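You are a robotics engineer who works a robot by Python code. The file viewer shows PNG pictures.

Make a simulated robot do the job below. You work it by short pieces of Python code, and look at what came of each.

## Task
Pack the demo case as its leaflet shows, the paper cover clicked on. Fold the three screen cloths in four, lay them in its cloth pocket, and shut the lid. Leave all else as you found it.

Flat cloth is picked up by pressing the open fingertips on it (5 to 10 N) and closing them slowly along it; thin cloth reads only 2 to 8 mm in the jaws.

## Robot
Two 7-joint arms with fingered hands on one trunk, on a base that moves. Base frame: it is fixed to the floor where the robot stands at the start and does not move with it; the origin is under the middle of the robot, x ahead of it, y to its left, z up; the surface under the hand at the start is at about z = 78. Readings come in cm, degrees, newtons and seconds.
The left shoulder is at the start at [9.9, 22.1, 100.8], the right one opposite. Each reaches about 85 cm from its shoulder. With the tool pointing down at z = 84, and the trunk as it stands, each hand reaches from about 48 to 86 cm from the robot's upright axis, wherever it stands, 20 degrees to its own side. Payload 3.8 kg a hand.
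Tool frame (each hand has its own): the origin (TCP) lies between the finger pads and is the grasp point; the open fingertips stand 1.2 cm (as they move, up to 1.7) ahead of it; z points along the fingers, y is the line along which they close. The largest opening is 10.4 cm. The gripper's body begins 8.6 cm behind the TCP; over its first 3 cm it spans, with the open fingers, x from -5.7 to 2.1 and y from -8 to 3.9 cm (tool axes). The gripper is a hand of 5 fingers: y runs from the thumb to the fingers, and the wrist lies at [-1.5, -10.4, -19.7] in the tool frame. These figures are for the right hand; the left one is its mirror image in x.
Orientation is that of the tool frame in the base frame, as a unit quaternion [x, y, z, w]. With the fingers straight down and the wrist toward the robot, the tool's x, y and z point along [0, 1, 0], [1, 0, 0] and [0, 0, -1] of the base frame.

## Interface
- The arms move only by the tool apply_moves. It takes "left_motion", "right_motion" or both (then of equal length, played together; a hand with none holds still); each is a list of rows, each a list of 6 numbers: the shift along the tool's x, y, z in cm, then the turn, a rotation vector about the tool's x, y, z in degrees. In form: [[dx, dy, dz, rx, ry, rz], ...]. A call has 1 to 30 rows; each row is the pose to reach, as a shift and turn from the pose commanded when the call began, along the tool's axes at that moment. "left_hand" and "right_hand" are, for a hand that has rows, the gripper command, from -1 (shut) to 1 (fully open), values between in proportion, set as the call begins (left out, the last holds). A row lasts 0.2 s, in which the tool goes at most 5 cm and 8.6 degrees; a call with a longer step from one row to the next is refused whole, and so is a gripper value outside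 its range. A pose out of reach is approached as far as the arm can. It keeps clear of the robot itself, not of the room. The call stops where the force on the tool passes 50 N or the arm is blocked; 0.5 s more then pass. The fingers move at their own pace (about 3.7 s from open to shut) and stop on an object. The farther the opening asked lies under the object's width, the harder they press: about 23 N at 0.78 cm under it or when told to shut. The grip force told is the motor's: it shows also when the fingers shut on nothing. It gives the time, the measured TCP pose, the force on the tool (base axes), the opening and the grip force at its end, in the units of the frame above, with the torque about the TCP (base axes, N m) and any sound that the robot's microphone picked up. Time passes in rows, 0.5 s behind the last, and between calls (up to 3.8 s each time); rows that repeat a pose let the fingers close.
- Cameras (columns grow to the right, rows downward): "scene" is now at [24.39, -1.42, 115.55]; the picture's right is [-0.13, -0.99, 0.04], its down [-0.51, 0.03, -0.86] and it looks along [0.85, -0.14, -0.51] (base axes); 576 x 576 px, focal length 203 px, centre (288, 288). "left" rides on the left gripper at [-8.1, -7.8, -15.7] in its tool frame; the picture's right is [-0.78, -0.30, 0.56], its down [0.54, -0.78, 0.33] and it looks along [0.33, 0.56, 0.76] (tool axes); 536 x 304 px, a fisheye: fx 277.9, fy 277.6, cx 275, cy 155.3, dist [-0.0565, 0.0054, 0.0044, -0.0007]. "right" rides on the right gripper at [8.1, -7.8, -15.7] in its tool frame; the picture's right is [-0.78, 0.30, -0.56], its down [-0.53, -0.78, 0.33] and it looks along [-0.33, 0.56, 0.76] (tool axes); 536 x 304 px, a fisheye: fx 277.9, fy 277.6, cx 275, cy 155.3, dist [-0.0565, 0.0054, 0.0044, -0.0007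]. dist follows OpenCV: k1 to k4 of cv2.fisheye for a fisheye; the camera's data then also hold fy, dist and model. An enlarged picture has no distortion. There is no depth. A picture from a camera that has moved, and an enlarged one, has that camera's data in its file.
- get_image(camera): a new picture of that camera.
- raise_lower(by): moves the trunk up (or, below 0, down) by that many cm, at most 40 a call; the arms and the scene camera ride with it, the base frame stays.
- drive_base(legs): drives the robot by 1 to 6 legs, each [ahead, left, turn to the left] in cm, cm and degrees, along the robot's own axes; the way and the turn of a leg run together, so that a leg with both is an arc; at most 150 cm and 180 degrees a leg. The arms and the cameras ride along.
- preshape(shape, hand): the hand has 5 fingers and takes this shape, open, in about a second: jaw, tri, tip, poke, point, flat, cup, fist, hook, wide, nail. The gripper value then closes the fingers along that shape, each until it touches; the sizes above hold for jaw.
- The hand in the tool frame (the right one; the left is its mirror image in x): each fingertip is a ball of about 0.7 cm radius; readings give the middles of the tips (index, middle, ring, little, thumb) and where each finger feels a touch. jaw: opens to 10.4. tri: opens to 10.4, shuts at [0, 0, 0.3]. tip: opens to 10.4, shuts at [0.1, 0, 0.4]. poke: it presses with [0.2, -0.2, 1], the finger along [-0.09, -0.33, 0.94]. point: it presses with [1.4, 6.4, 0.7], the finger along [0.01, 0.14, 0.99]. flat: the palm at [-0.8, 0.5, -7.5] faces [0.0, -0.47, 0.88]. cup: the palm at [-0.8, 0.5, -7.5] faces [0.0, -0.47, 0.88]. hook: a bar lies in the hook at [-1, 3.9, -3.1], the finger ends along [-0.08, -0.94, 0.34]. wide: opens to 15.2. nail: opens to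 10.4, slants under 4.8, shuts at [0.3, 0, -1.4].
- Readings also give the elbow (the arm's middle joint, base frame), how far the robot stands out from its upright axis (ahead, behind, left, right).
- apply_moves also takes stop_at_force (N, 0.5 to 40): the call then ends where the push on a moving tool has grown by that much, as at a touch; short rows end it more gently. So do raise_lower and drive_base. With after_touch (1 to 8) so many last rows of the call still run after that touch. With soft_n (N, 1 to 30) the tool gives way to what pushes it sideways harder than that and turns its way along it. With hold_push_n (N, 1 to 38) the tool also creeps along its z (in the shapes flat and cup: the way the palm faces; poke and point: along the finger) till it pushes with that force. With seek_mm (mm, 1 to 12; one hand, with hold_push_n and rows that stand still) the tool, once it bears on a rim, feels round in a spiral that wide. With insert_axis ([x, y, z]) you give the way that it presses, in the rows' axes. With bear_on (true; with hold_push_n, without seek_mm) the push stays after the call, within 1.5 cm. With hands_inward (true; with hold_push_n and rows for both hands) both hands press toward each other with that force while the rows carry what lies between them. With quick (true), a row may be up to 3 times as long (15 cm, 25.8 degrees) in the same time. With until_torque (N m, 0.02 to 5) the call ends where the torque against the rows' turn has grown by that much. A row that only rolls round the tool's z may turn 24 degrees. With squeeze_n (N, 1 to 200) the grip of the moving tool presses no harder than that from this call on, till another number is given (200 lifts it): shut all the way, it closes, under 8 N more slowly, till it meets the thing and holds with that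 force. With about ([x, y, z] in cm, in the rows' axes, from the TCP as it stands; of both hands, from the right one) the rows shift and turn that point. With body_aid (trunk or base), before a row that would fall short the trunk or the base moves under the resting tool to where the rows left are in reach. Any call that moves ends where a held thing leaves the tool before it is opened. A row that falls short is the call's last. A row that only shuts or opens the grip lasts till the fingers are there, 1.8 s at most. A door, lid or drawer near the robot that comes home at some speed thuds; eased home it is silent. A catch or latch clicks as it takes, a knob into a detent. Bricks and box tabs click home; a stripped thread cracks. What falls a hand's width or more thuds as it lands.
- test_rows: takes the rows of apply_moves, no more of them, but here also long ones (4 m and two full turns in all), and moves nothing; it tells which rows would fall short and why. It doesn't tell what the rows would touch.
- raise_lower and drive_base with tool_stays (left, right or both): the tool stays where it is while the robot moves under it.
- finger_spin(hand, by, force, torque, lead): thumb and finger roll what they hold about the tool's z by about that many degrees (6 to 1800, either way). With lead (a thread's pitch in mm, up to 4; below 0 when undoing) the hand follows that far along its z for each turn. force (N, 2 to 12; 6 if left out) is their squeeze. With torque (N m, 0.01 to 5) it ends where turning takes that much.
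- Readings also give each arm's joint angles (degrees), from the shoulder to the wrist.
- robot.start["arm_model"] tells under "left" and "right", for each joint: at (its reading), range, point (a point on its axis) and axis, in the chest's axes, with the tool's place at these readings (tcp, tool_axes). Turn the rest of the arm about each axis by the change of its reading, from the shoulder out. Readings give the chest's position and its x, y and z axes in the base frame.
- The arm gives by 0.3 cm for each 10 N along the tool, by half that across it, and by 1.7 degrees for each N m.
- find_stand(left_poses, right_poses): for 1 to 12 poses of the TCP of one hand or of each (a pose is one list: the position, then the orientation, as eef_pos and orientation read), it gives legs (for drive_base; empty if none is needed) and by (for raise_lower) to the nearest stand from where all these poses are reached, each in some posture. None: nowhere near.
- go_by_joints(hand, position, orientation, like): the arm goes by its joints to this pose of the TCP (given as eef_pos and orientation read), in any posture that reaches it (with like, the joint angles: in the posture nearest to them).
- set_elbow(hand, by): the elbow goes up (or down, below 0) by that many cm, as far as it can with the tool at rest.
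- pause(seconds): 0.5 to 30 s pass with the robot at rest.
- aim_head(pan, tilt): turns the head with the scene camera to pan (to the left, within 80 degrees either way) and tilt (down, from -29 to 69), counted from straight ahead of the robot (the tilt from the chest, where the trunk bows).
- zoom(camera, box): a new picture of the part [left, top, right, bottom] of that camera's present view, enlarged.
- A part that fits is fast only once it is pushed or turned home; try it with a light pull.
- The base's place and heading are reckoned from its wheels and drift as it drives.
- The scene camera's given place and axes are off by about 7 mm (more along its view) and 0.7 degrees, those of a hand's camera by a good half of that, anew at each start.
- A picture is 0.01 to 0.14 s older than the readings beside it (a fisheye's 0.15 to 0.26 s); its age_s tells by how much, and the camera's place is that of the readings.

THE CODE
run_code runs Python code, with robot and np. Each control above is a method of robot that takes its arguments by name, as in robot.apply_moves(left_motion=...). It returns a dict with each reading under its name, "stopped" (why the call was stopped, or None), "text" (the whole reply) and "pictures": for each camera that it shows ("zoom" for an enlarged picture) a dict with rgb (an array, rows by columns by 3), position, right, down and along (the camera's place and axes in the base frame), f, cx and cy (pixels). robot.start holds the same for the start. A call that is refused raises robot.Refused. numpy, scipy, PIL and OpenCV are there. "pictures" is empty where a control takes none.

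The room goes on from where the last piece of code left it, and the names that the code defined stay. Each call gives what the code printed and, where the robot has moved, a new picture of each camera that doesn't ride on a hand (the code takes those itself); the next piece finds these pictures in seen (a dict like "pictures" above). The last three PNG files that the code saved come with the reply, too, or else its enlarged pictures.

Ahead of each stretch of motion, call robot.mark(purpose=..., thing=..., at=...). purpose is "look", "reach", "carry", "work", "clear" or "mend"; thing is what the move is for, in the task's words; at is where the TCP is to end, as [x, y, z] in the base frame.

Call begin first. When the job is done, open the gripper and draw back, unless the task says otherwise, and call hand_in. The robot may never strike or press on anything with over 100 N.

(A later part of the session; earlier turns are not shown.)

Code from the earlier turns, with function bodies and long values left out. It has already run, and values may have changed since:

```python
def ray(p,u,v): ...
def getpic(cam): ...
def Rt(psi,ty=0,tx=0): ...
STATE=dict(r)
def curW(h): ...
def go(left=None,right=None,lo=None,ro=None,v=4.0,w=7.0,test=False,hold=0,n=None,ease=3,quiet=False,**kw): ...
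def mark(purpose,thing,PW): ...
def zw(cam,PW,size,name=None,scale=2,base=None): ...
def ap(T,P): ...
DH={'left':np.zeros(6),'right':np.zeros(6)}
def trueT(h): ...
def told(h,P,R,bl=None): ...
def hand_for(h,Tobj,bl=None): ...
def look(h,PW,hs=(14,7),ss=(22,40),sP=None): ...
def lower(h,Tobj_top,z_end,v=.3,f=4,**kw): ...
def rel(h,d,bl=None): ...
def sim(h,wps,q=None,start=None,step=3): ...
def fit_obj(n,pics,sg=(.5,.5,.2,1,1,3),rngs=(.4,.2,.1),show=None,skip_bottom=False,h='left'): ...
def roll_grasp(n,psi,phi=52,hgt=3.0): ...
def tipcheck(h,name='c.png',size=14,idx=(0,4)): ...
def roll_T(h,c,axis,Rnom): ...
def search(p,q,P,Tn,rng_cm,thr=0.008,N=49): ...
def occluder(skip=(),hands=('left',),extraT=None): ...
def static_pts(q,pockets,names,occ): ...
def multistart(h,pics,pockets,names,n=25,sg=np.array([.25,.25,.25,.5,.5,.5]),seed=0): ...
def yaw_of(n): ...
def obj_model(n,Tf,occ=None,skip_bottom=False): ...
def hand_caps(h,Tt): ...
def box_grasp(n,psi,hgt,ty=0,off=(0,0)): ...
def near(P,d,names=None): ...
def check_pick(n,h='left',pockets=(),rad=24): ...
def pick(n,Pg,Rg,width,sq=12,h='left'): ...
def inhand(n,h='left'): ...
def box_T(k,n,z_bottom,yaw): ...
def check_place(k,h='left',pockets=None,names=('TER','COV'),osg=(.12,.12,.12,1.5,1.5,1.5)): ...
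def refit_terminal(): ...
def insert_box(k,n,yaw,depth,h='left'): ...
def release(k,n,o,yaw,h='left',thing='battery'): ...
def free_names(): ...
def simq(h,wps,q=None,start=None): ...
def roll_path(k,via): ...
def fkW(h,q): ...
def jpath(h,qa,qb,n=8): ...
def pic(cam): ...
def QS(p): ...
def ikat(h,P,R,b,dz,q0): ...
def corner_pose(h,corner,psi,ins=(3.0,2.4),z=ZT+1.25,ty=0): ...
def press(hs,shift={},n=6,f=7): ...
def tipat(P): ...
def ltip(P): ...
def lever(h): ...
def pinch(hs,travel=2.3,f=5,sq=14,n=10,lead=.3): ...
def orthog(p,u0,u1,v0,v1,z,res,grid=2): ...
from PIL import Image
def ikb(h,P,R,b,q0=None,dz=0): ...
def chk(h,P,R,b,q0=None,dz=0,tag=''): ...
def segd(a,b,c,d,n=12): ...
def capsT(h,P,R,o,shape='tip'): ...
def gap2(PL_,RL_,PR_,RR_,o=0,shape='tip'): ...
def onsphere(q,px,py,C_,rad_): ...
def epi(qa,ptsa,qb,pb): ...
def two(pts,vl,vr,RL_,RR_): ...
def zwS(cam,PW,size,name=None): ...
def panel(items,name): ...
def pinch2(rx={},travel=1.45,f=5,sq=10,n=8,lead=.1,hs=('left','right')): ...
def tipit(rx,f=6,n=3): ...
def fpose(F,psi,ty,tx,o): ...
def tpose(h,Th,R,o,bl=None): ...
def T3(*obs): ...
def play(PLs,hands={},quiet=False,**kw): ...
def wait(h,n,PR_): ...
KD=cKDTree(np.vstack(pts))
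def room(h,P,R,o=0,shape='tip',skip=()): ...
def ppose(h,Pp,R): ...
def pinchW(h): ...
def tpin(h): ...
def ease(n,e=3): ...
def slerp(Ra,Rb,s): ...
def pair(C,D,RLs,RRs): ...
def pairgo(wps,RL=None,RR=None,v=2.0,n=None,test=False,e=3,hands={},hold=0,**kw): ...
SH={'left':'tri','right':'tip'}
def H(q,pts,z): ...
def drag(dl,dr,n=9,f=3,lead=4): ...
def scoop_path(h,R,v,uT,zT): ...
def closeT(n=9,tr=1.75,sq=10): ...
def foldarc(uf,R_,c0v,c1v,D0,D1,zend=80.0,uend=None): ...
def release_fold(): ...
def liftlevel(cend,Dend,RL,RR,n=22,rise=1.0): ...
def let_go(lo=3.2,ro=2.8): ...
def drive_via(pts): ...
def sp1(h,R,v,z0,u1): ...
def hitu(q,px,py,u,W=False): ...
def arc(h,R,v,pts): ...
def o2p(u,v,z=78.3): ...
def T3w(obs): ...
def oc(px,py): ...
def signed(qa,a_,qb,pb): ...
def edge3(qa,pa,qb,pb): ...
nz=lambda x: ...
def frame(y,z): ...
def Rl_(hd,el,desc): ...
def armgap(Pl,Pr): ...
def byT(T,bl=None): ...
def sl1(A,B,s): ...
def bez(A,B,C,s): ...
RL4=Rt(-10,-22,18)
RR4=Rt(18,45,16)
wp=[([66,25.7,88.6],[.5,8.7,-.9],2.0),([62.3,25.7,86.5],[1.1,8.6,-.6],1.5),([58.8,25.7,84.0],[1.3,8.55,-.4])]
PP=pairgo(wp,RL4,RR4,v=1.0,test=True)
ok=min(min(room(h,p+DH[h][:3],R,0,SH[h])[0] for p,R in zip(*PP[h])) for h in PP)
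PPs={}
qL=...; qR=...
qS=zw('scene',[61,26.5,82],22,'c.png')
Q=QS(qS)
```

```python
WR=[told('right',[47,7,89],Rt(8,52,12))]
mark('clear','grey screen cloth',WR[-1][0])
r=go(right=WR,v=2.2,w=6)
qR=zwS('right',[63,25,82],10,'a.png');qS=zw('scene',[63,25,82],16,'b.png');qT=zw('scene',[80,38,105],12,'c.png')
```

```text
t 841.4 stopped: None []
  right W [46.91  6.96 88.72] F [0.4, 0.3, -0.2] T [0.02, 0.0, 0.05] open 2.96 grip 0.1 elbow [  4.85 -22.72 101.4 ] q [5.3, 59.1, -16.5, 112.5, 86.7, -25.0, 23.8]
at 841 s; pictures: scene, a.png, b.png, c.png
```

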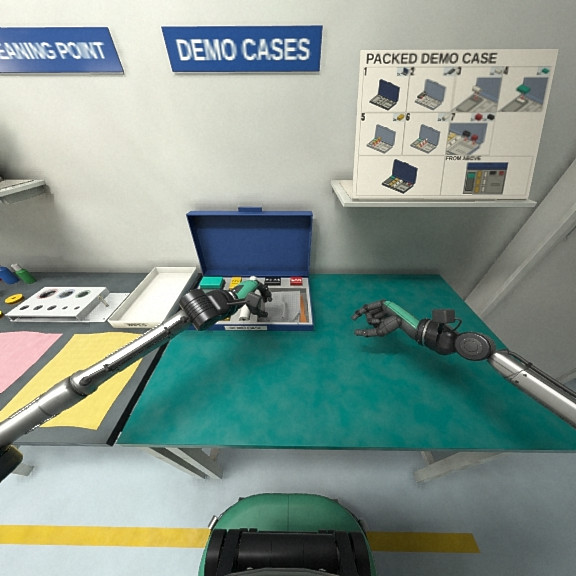

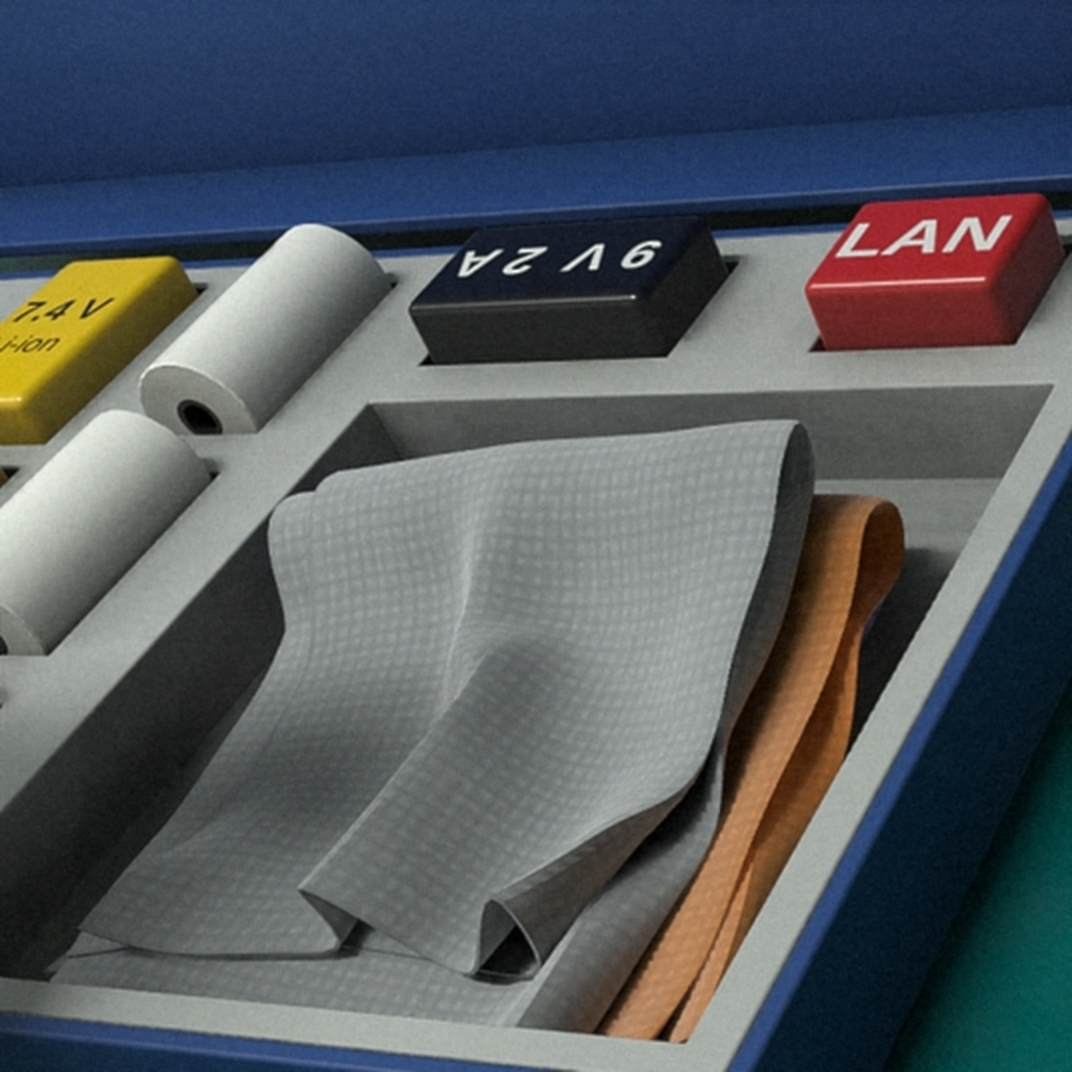

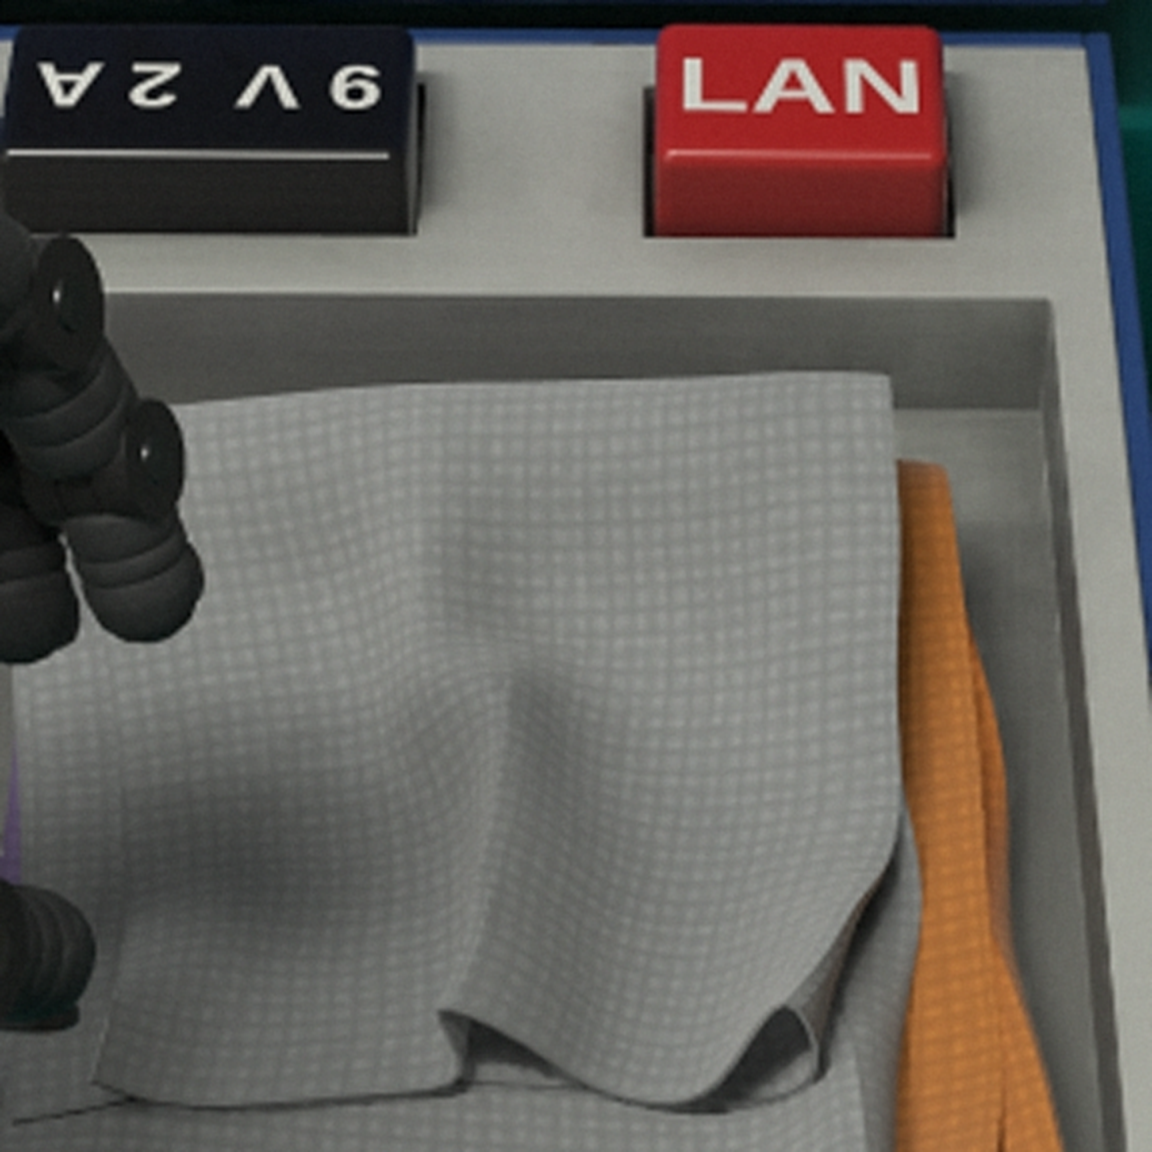

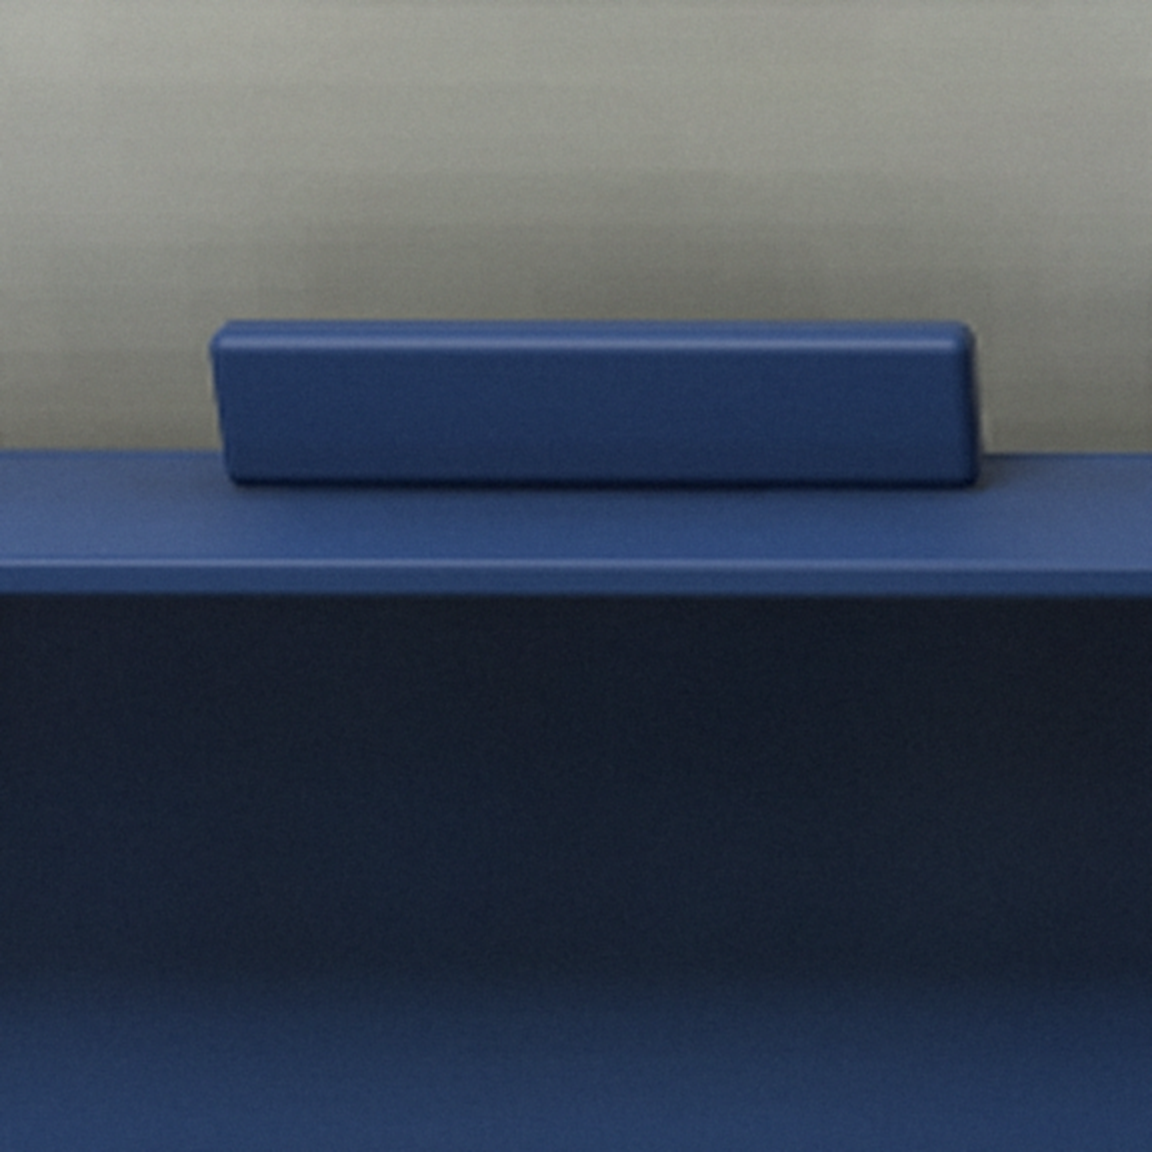

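```python
Q=QS(qS)
print('grey far right');T3w([(Q,888,377,1),(qR,797,424,0)])
print('orange far right');T3w([(Q,943,467,1),(qR,884,501,0)])
print('pocket corner');T3w([(Q,1052,300,1),(qR,1053,386,0)])
print('ruck');T3w([(Q,441,1010,1),(qR,299,890,0)])
print('At');T3w([(Q,93,1082,1),(qR,79,931,0)])
qT2=zwS('right',[80,38,104],18,'a.png');qT3=zwS('left',[80,38,103],18,'b.png');qT4=zw('scene',[79,38,95],50,'c.png')
```

```text
grey far right
[65.65 21.29 83.09] [np.float64(0.21), np.float64(0.21)]
orange far right
[66.03 20.42 81.08] [np.float64(0.19), np.float64(0.19)]
pocket corner
[70.16 18.68 80.68] [np.float64(0.21), np.float64(0.21)]
ruck
[55.95 27.06 80.8 ] [np.float64(0.2), np.float64(0.2)]
At
[54.99 31.43 80.38] [np.float64(0.22), np.float64(0.22)]
at 841 s; pictures: a.png, b.png, c.png
```

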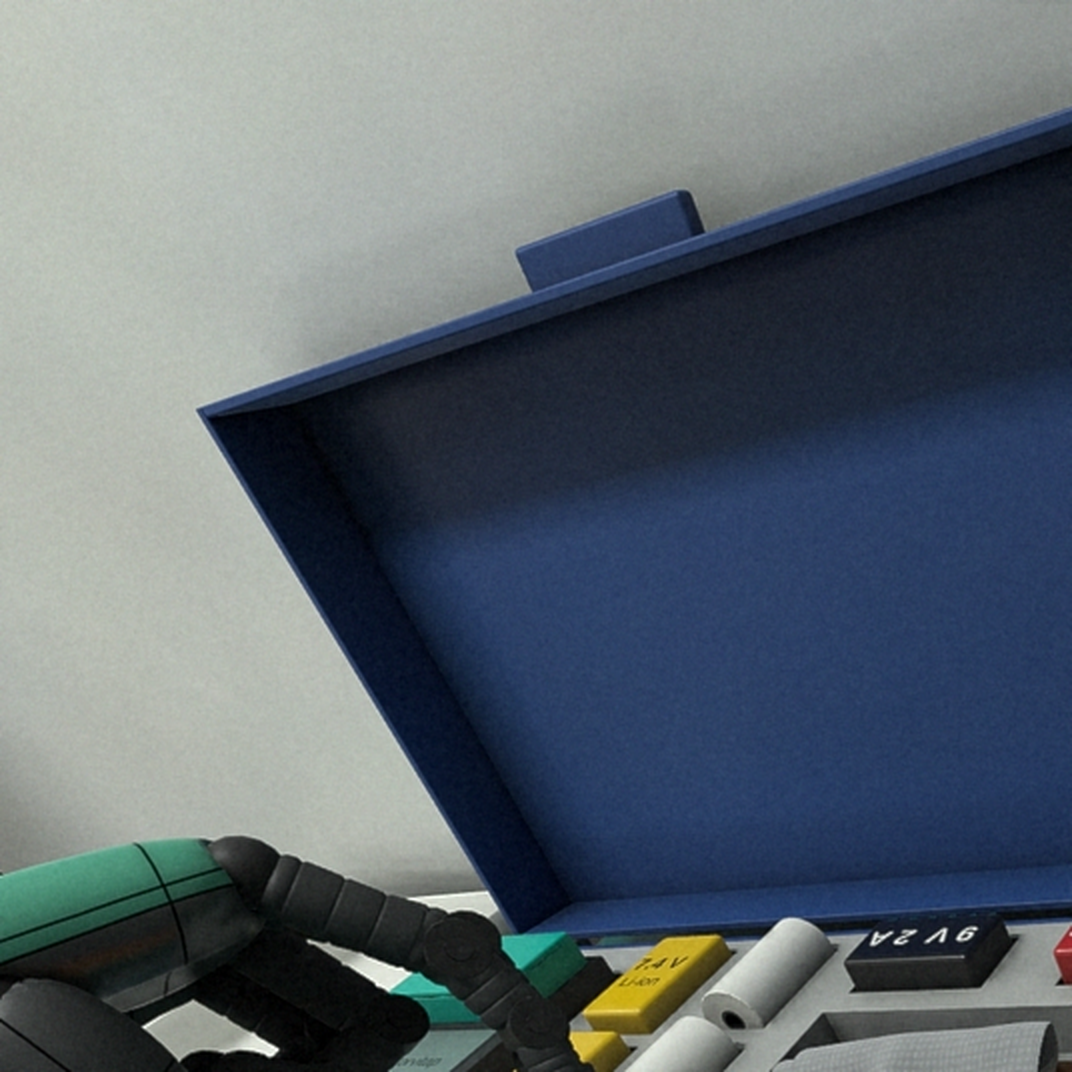

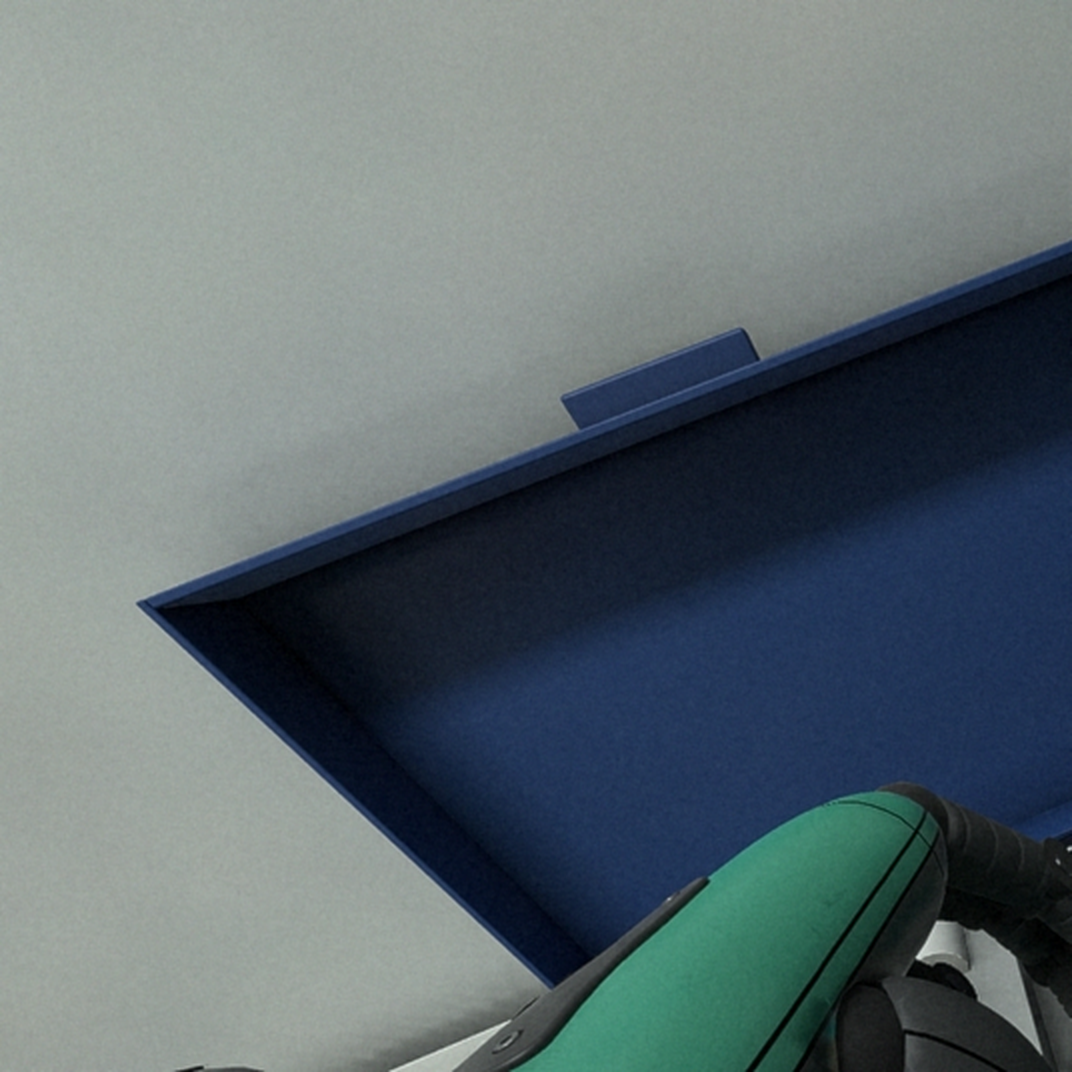

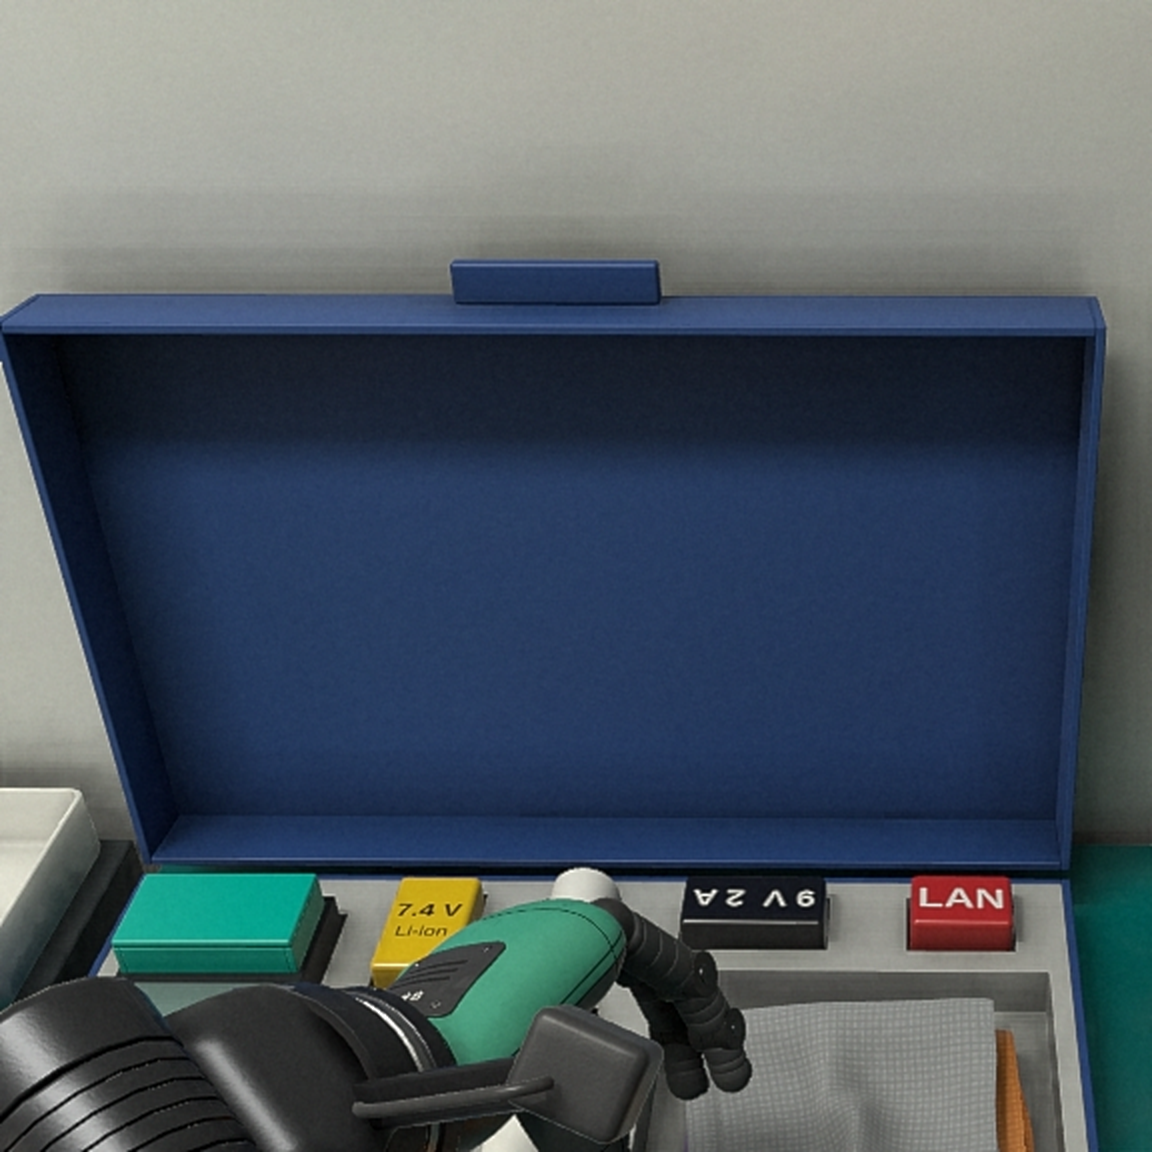

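```python
Q=QS(qT);Q4=QS(qT4)
print('tab top-left');T3w([(Q,213,343,1),(qT2,517,251,0),(qT3,562,398,0)])
print('tab top-right');T3w([(Q,962,345,1),(qT2,676,193,0),(qT3,738,331,0)])
print('rim top-left');T3w([(Q4,-1,322,1),(qT2,197,409,0),(qT3,137,603,0)])
T3((qT2,197,409),(qT3,137,603));T3((qT2,517,251),(qT3,562,398))
for nm,p in(('rim top right',(1106,327)),('back top right',(1098,298)),('rim bottom right',(1071,868)),('case back right',(1070,881))):
    o_=Q4['position'];d=ray(Q4,p[0]/2,p[1]/2);print(nm,[ (o_+d*(u-o_[0])/d[0]).round(1).tolist() for u in(76.4,78.8,82.7)])
for nm,p in(('tab foot',(600,485)),('tab front top',(600,345)),('tab back top',(600,321)),('rim top',(600,563)),('rim inner',(600,595)),('back edge',(100,452))):
    o_=Q['position'];d=ray(Q,p[0]/2,p[1]/2);print(nm,[ (o_+d*(u-o_[0])/d[0]).round(2)[[0,2]].tolist() for u in(78,79,80,81,82,83)])
z=robot.zoom(camera='scene',box=[350,40,565,205])['pictures']['zoom'];Image.fromarray(z['rgb']).resize((z['rgb'].shape[1]*2,z['rgb'].shape[0]*2),Image.LANCZOS).save('a.png')
z=robot.zoom(camera='scene',box=[445,140,525,205])['pictures']['zoom'];Image.fromarray(z['rgb']).resize((z['rgb'].shape[1]*2,z['rgb'].shape[0]*2),Image.LANCZOS).save('b.png')
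```

```text
tab top-left
[ 81.38  42.33 106.22] [np.float64(0.13), np.float64(0.35), np.float64(0.24)]
tab top-right
[ 81.42  34.61 106.22] [np.float64(0.16), np.float64(0.34), np.float64(0.21)]
rim top-left
[ 78.33  59.06 104.92] [np.float64(0.32), np.float64(0.42), np.float64(0.18)]
[ 77.97  58.85 104.78] [0.27 0.27]
[ 80.99  42.1  106.12] [0.27 0.27]
rim top right [[76.4, 17.8, 106.0], [78.8, 17.6, 105.1], [82.7, 17.2, 103.7]]
back top right [[76.4, 18.2, 107.1], [78.8, 17.9, 106.2], [82.7, 17.6, 104.8]]
rim bottom right [[76.4, 17.5, 81.8], [78.8, 17.2, 80.0], [82.7, 16.8, 77.0]]
case back right [[76.4, 17.5, 81.1], [78.8, 17.2, 79.2], [82.7, 16.8, 76.2]]
tab foot [[78.0, 106.14], [79.0, 105.77], [80.0, 105.41], [81.0, 105.04], [82.0, 104.68], [83.0, 104.31]]
tab front top [[78.0, 107.52], [79.0, 107.17], [80.0, 106.83], [81.0, 106.49], [82.0, 106.14], [83.0, 105.8]]
tab back top [[78.0, 107.75], [79.0, 107.41], [80.0, 107.07], [81.0, 106.73], [82.0, 106.39], [83.0, 106.05]]
rim top [[78.0, 105.35], [79.0, 104.97], [80.0, 104.59], [81.0, 104.22], [82.0, 103.84], [83.0, 103.46]]
rim inner [[78.0, 105.02], [79.0, 104.64], [80.0, 104.26], [81.0, 103.88], [82.0, 103.49], [83.0, 103.11]]
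back edge [[78.0, 106.43], [79.0, 106.07], [80.0, 105.71], [81.0, 105.35], [82.0, 104.99], [83.0, 104.63]]
at 841 s; pictures: a.png, b.png
```

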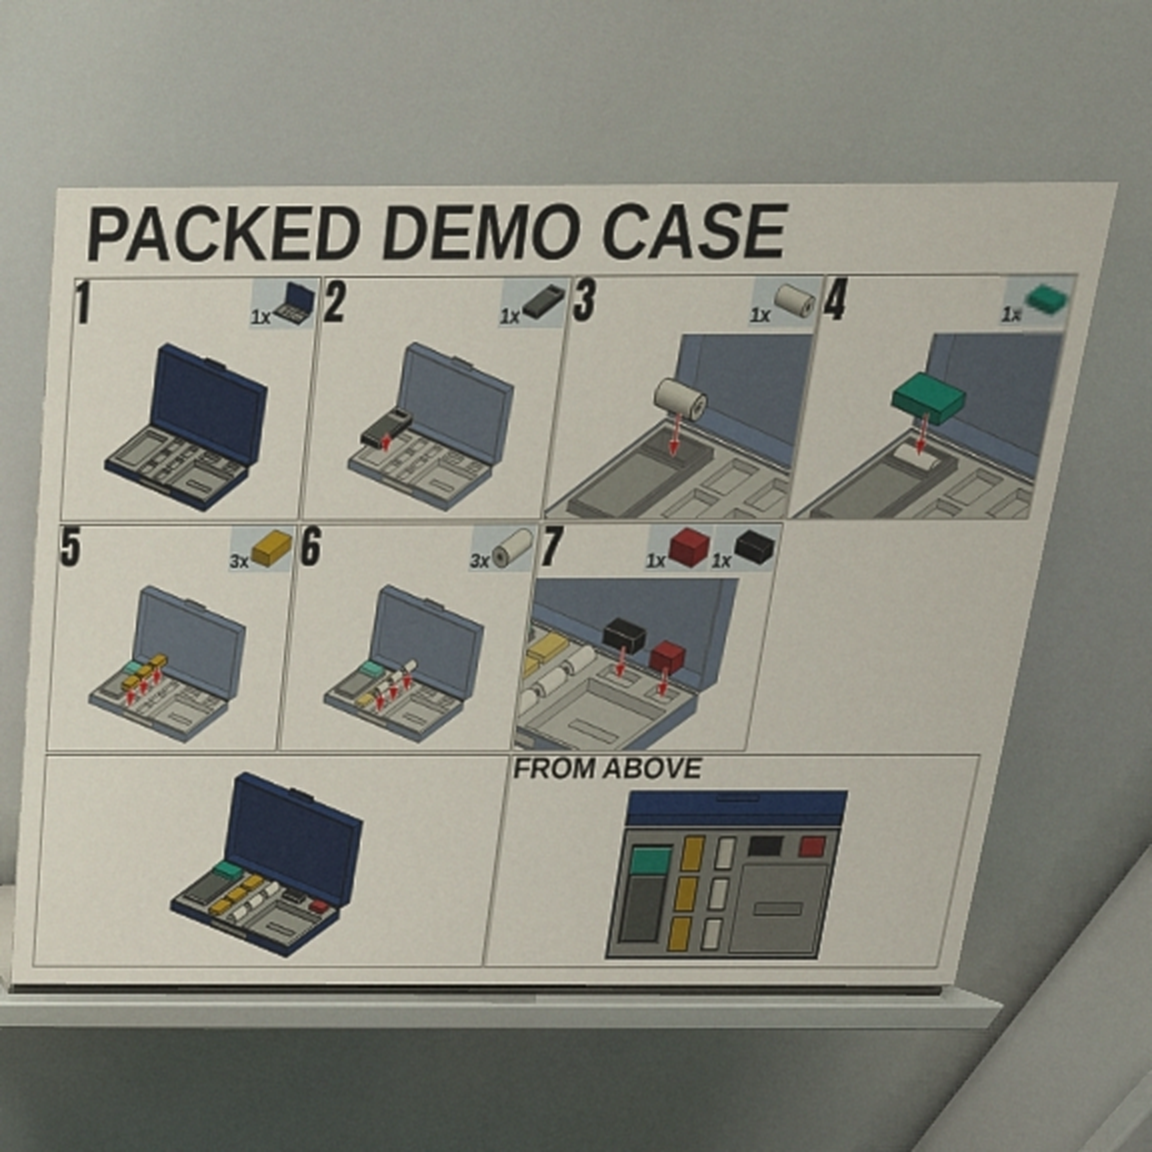

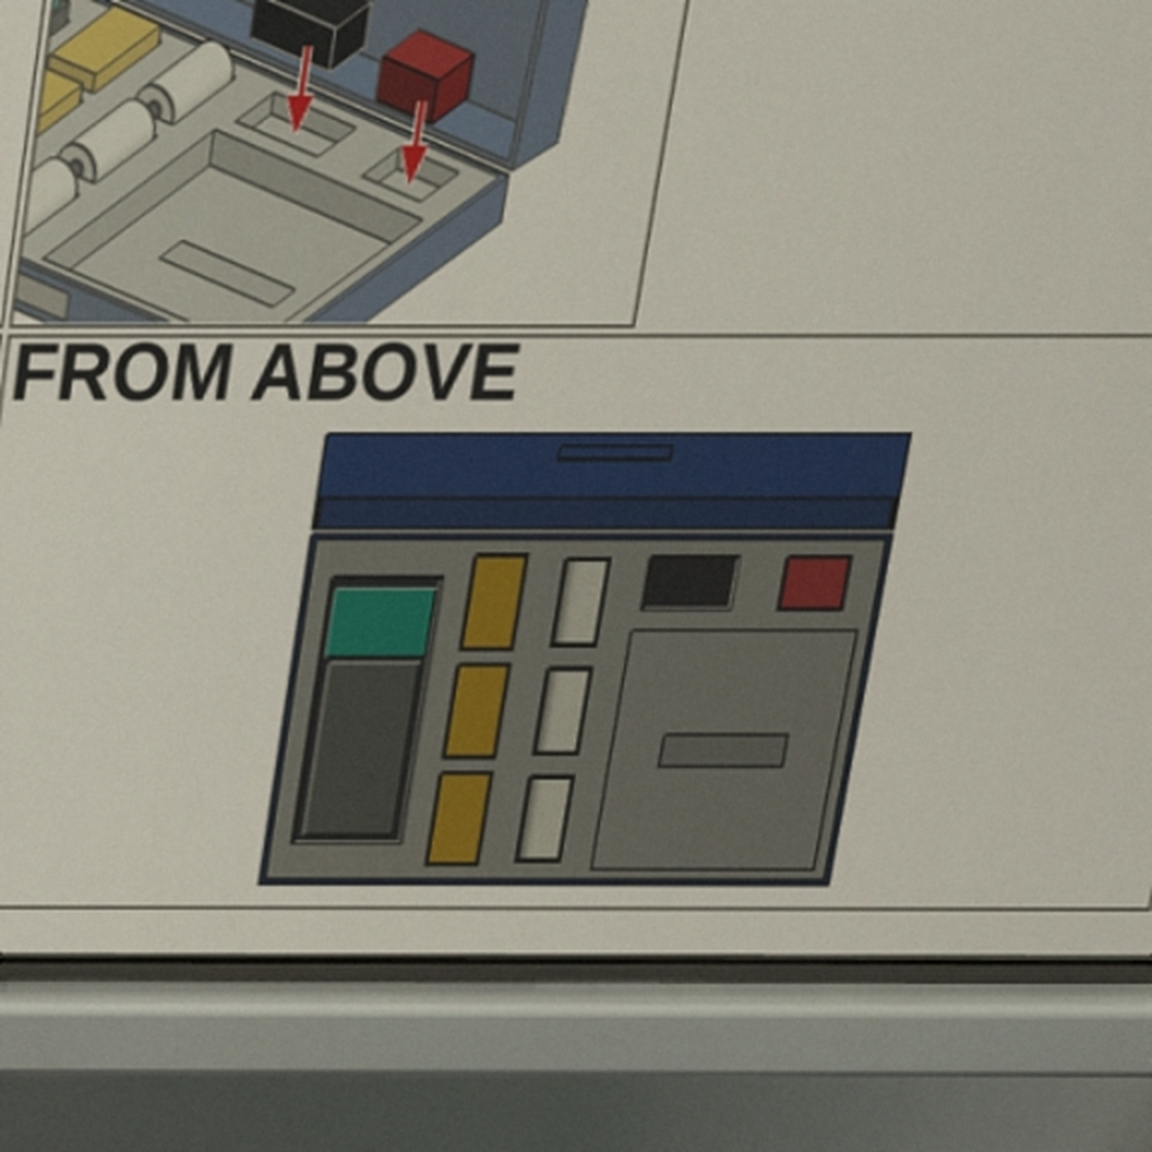

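```python
qW=zw('scene',[83,8,79],24,'a.png');qW2=zwS('right',[83,10,79],14,'b.png');qW3=zwS('right',[80,10,110],16,'c.png')
print(KD.data[:,0].max())
```

```text
83.75
at 841 s; pictures: a.png, b.png, c.png
```

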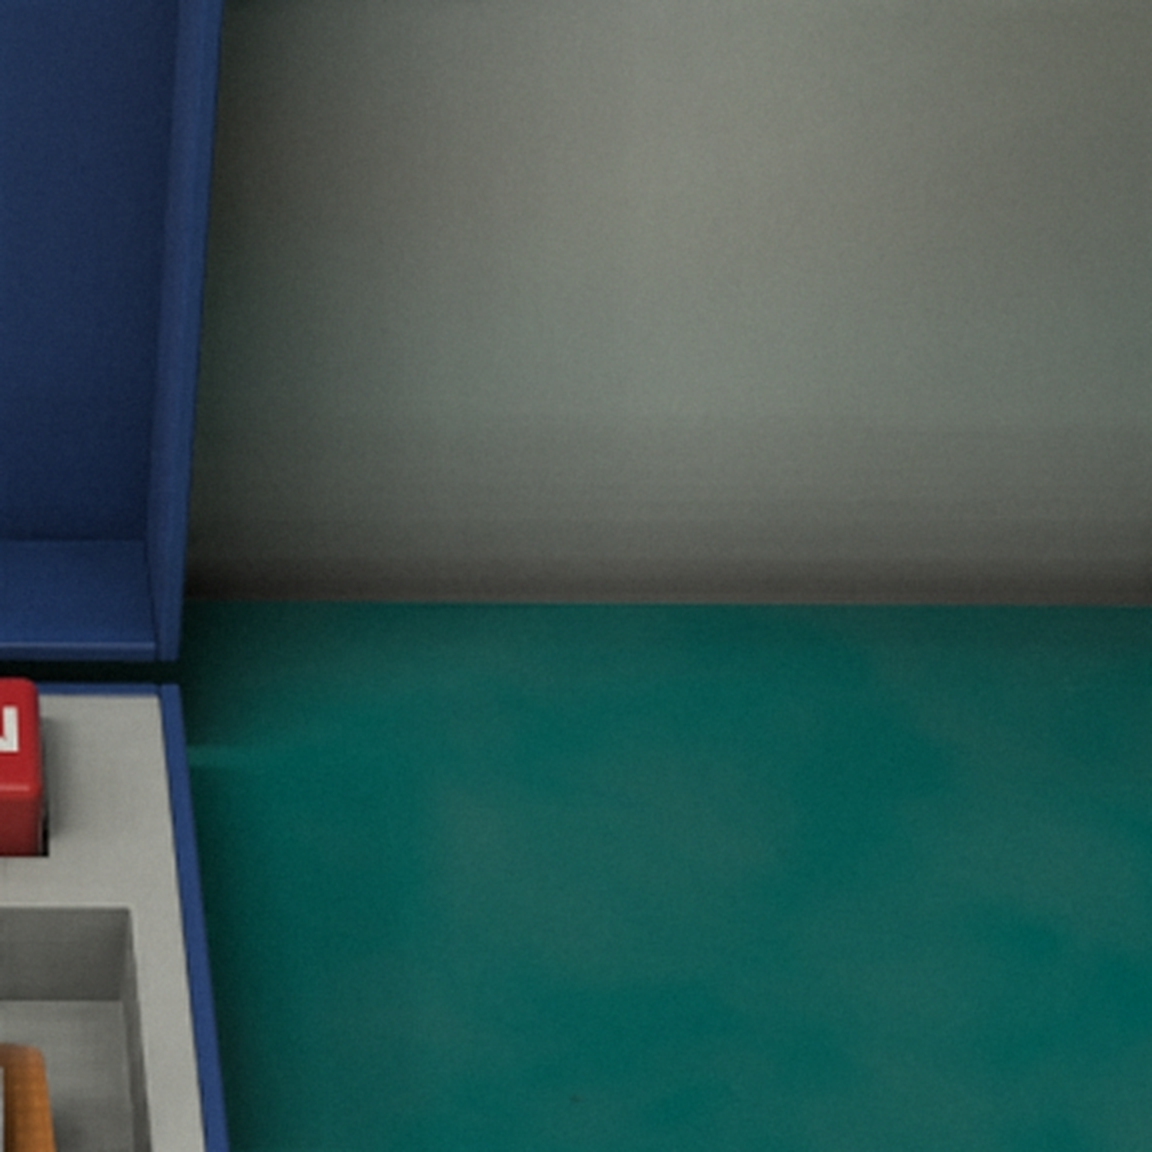

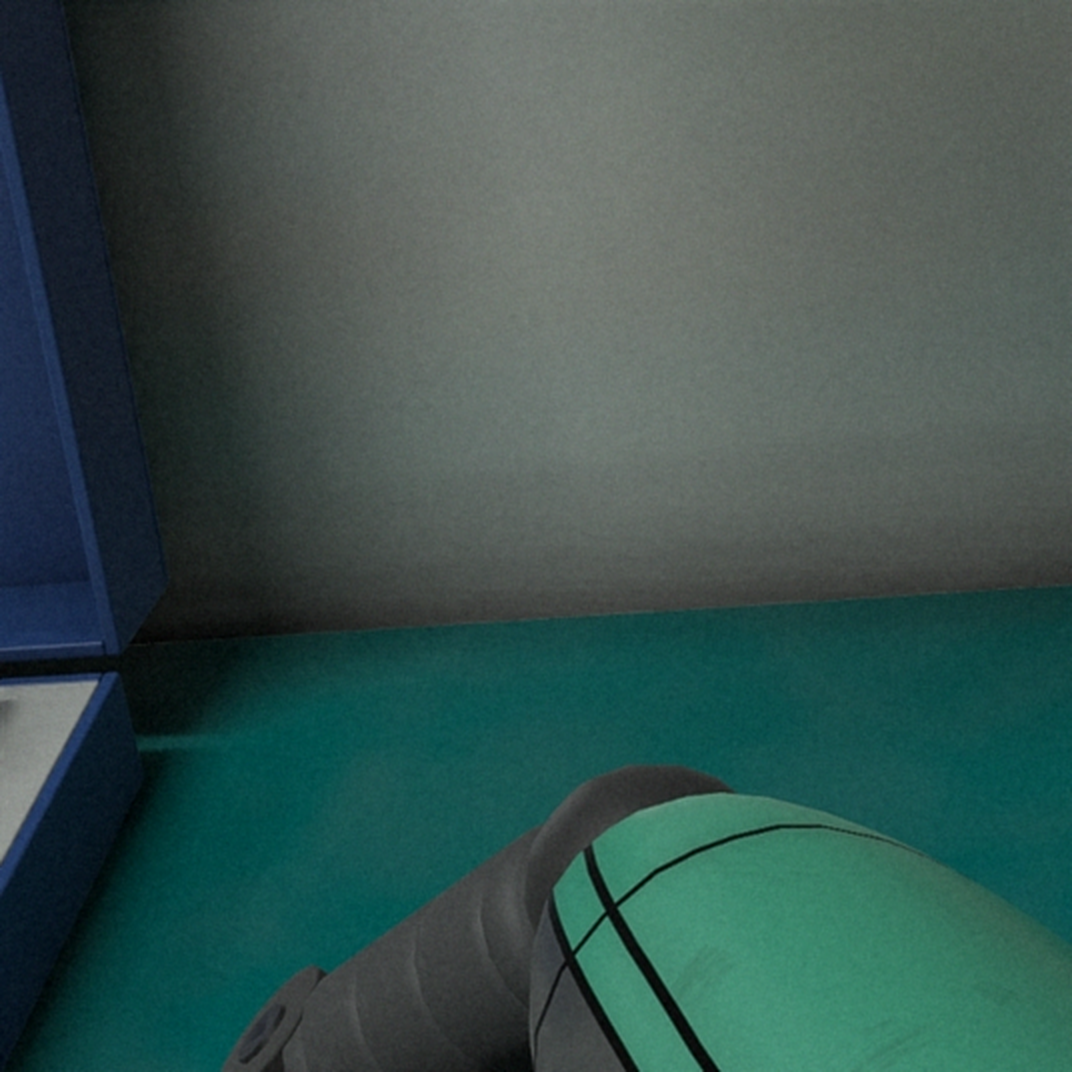

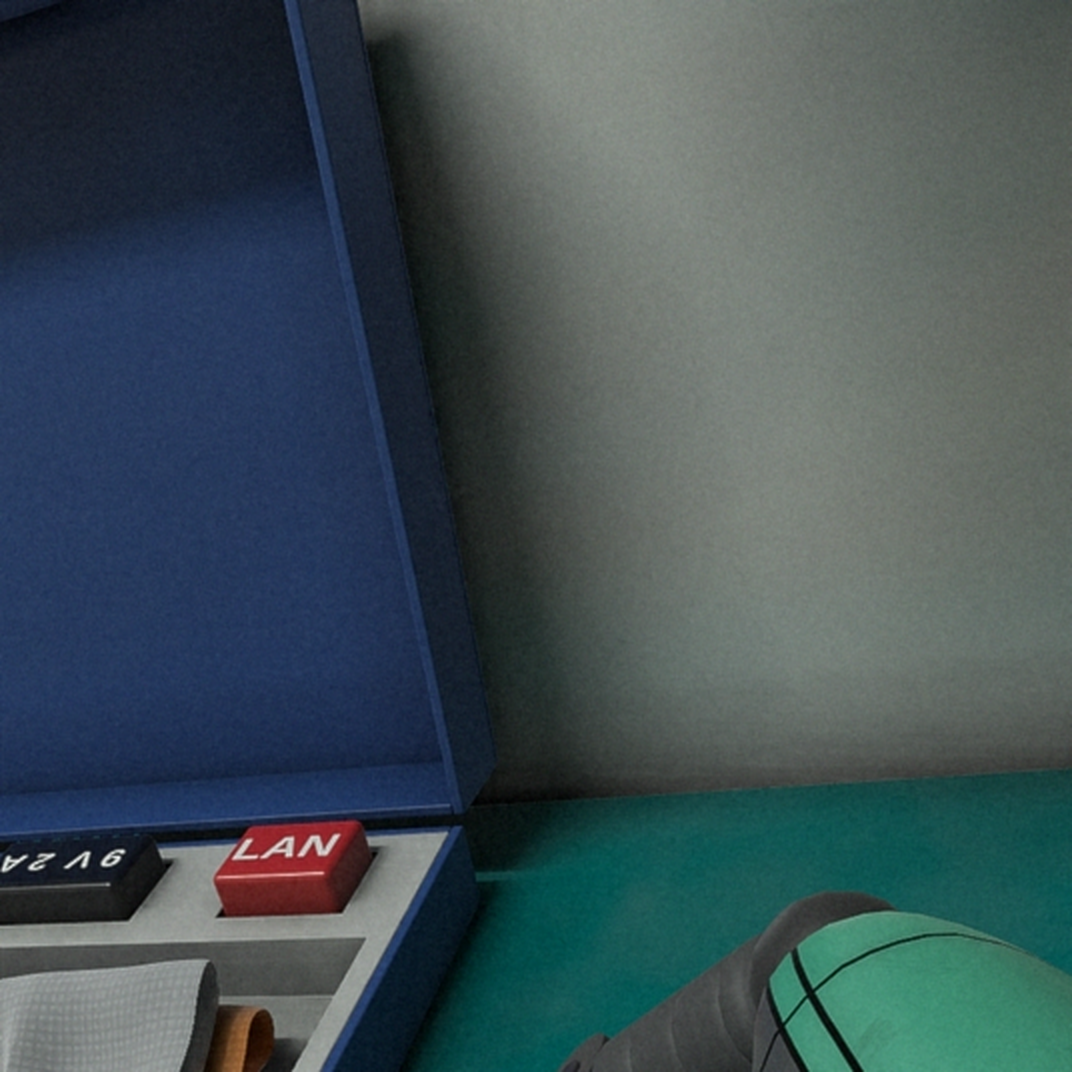

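```python
H(qW,[(300,601),(900,604)],78.07)
qW=zw('scene',[75,10,112],18,'a.png')
for c in('left','right'): Image.fromarray(getpic(c)['rgb']).resize((1072,608)).save('/tmp/im_%s.png'%c)
im=Image.new('RGB',(1072,1216));im.paste(Image.open('/tmp/im_left.png'),(0,0));im.paste(Image.open('/tmp/im_right.png'),(0,608));im.save('c.png')
```

```text
(300, 601) [83.25 14.46 78.07]
(900, 604) [83.4   2.31 78.07]
at 841 s; pictures: im_left.png, im_right.png, c.png
```

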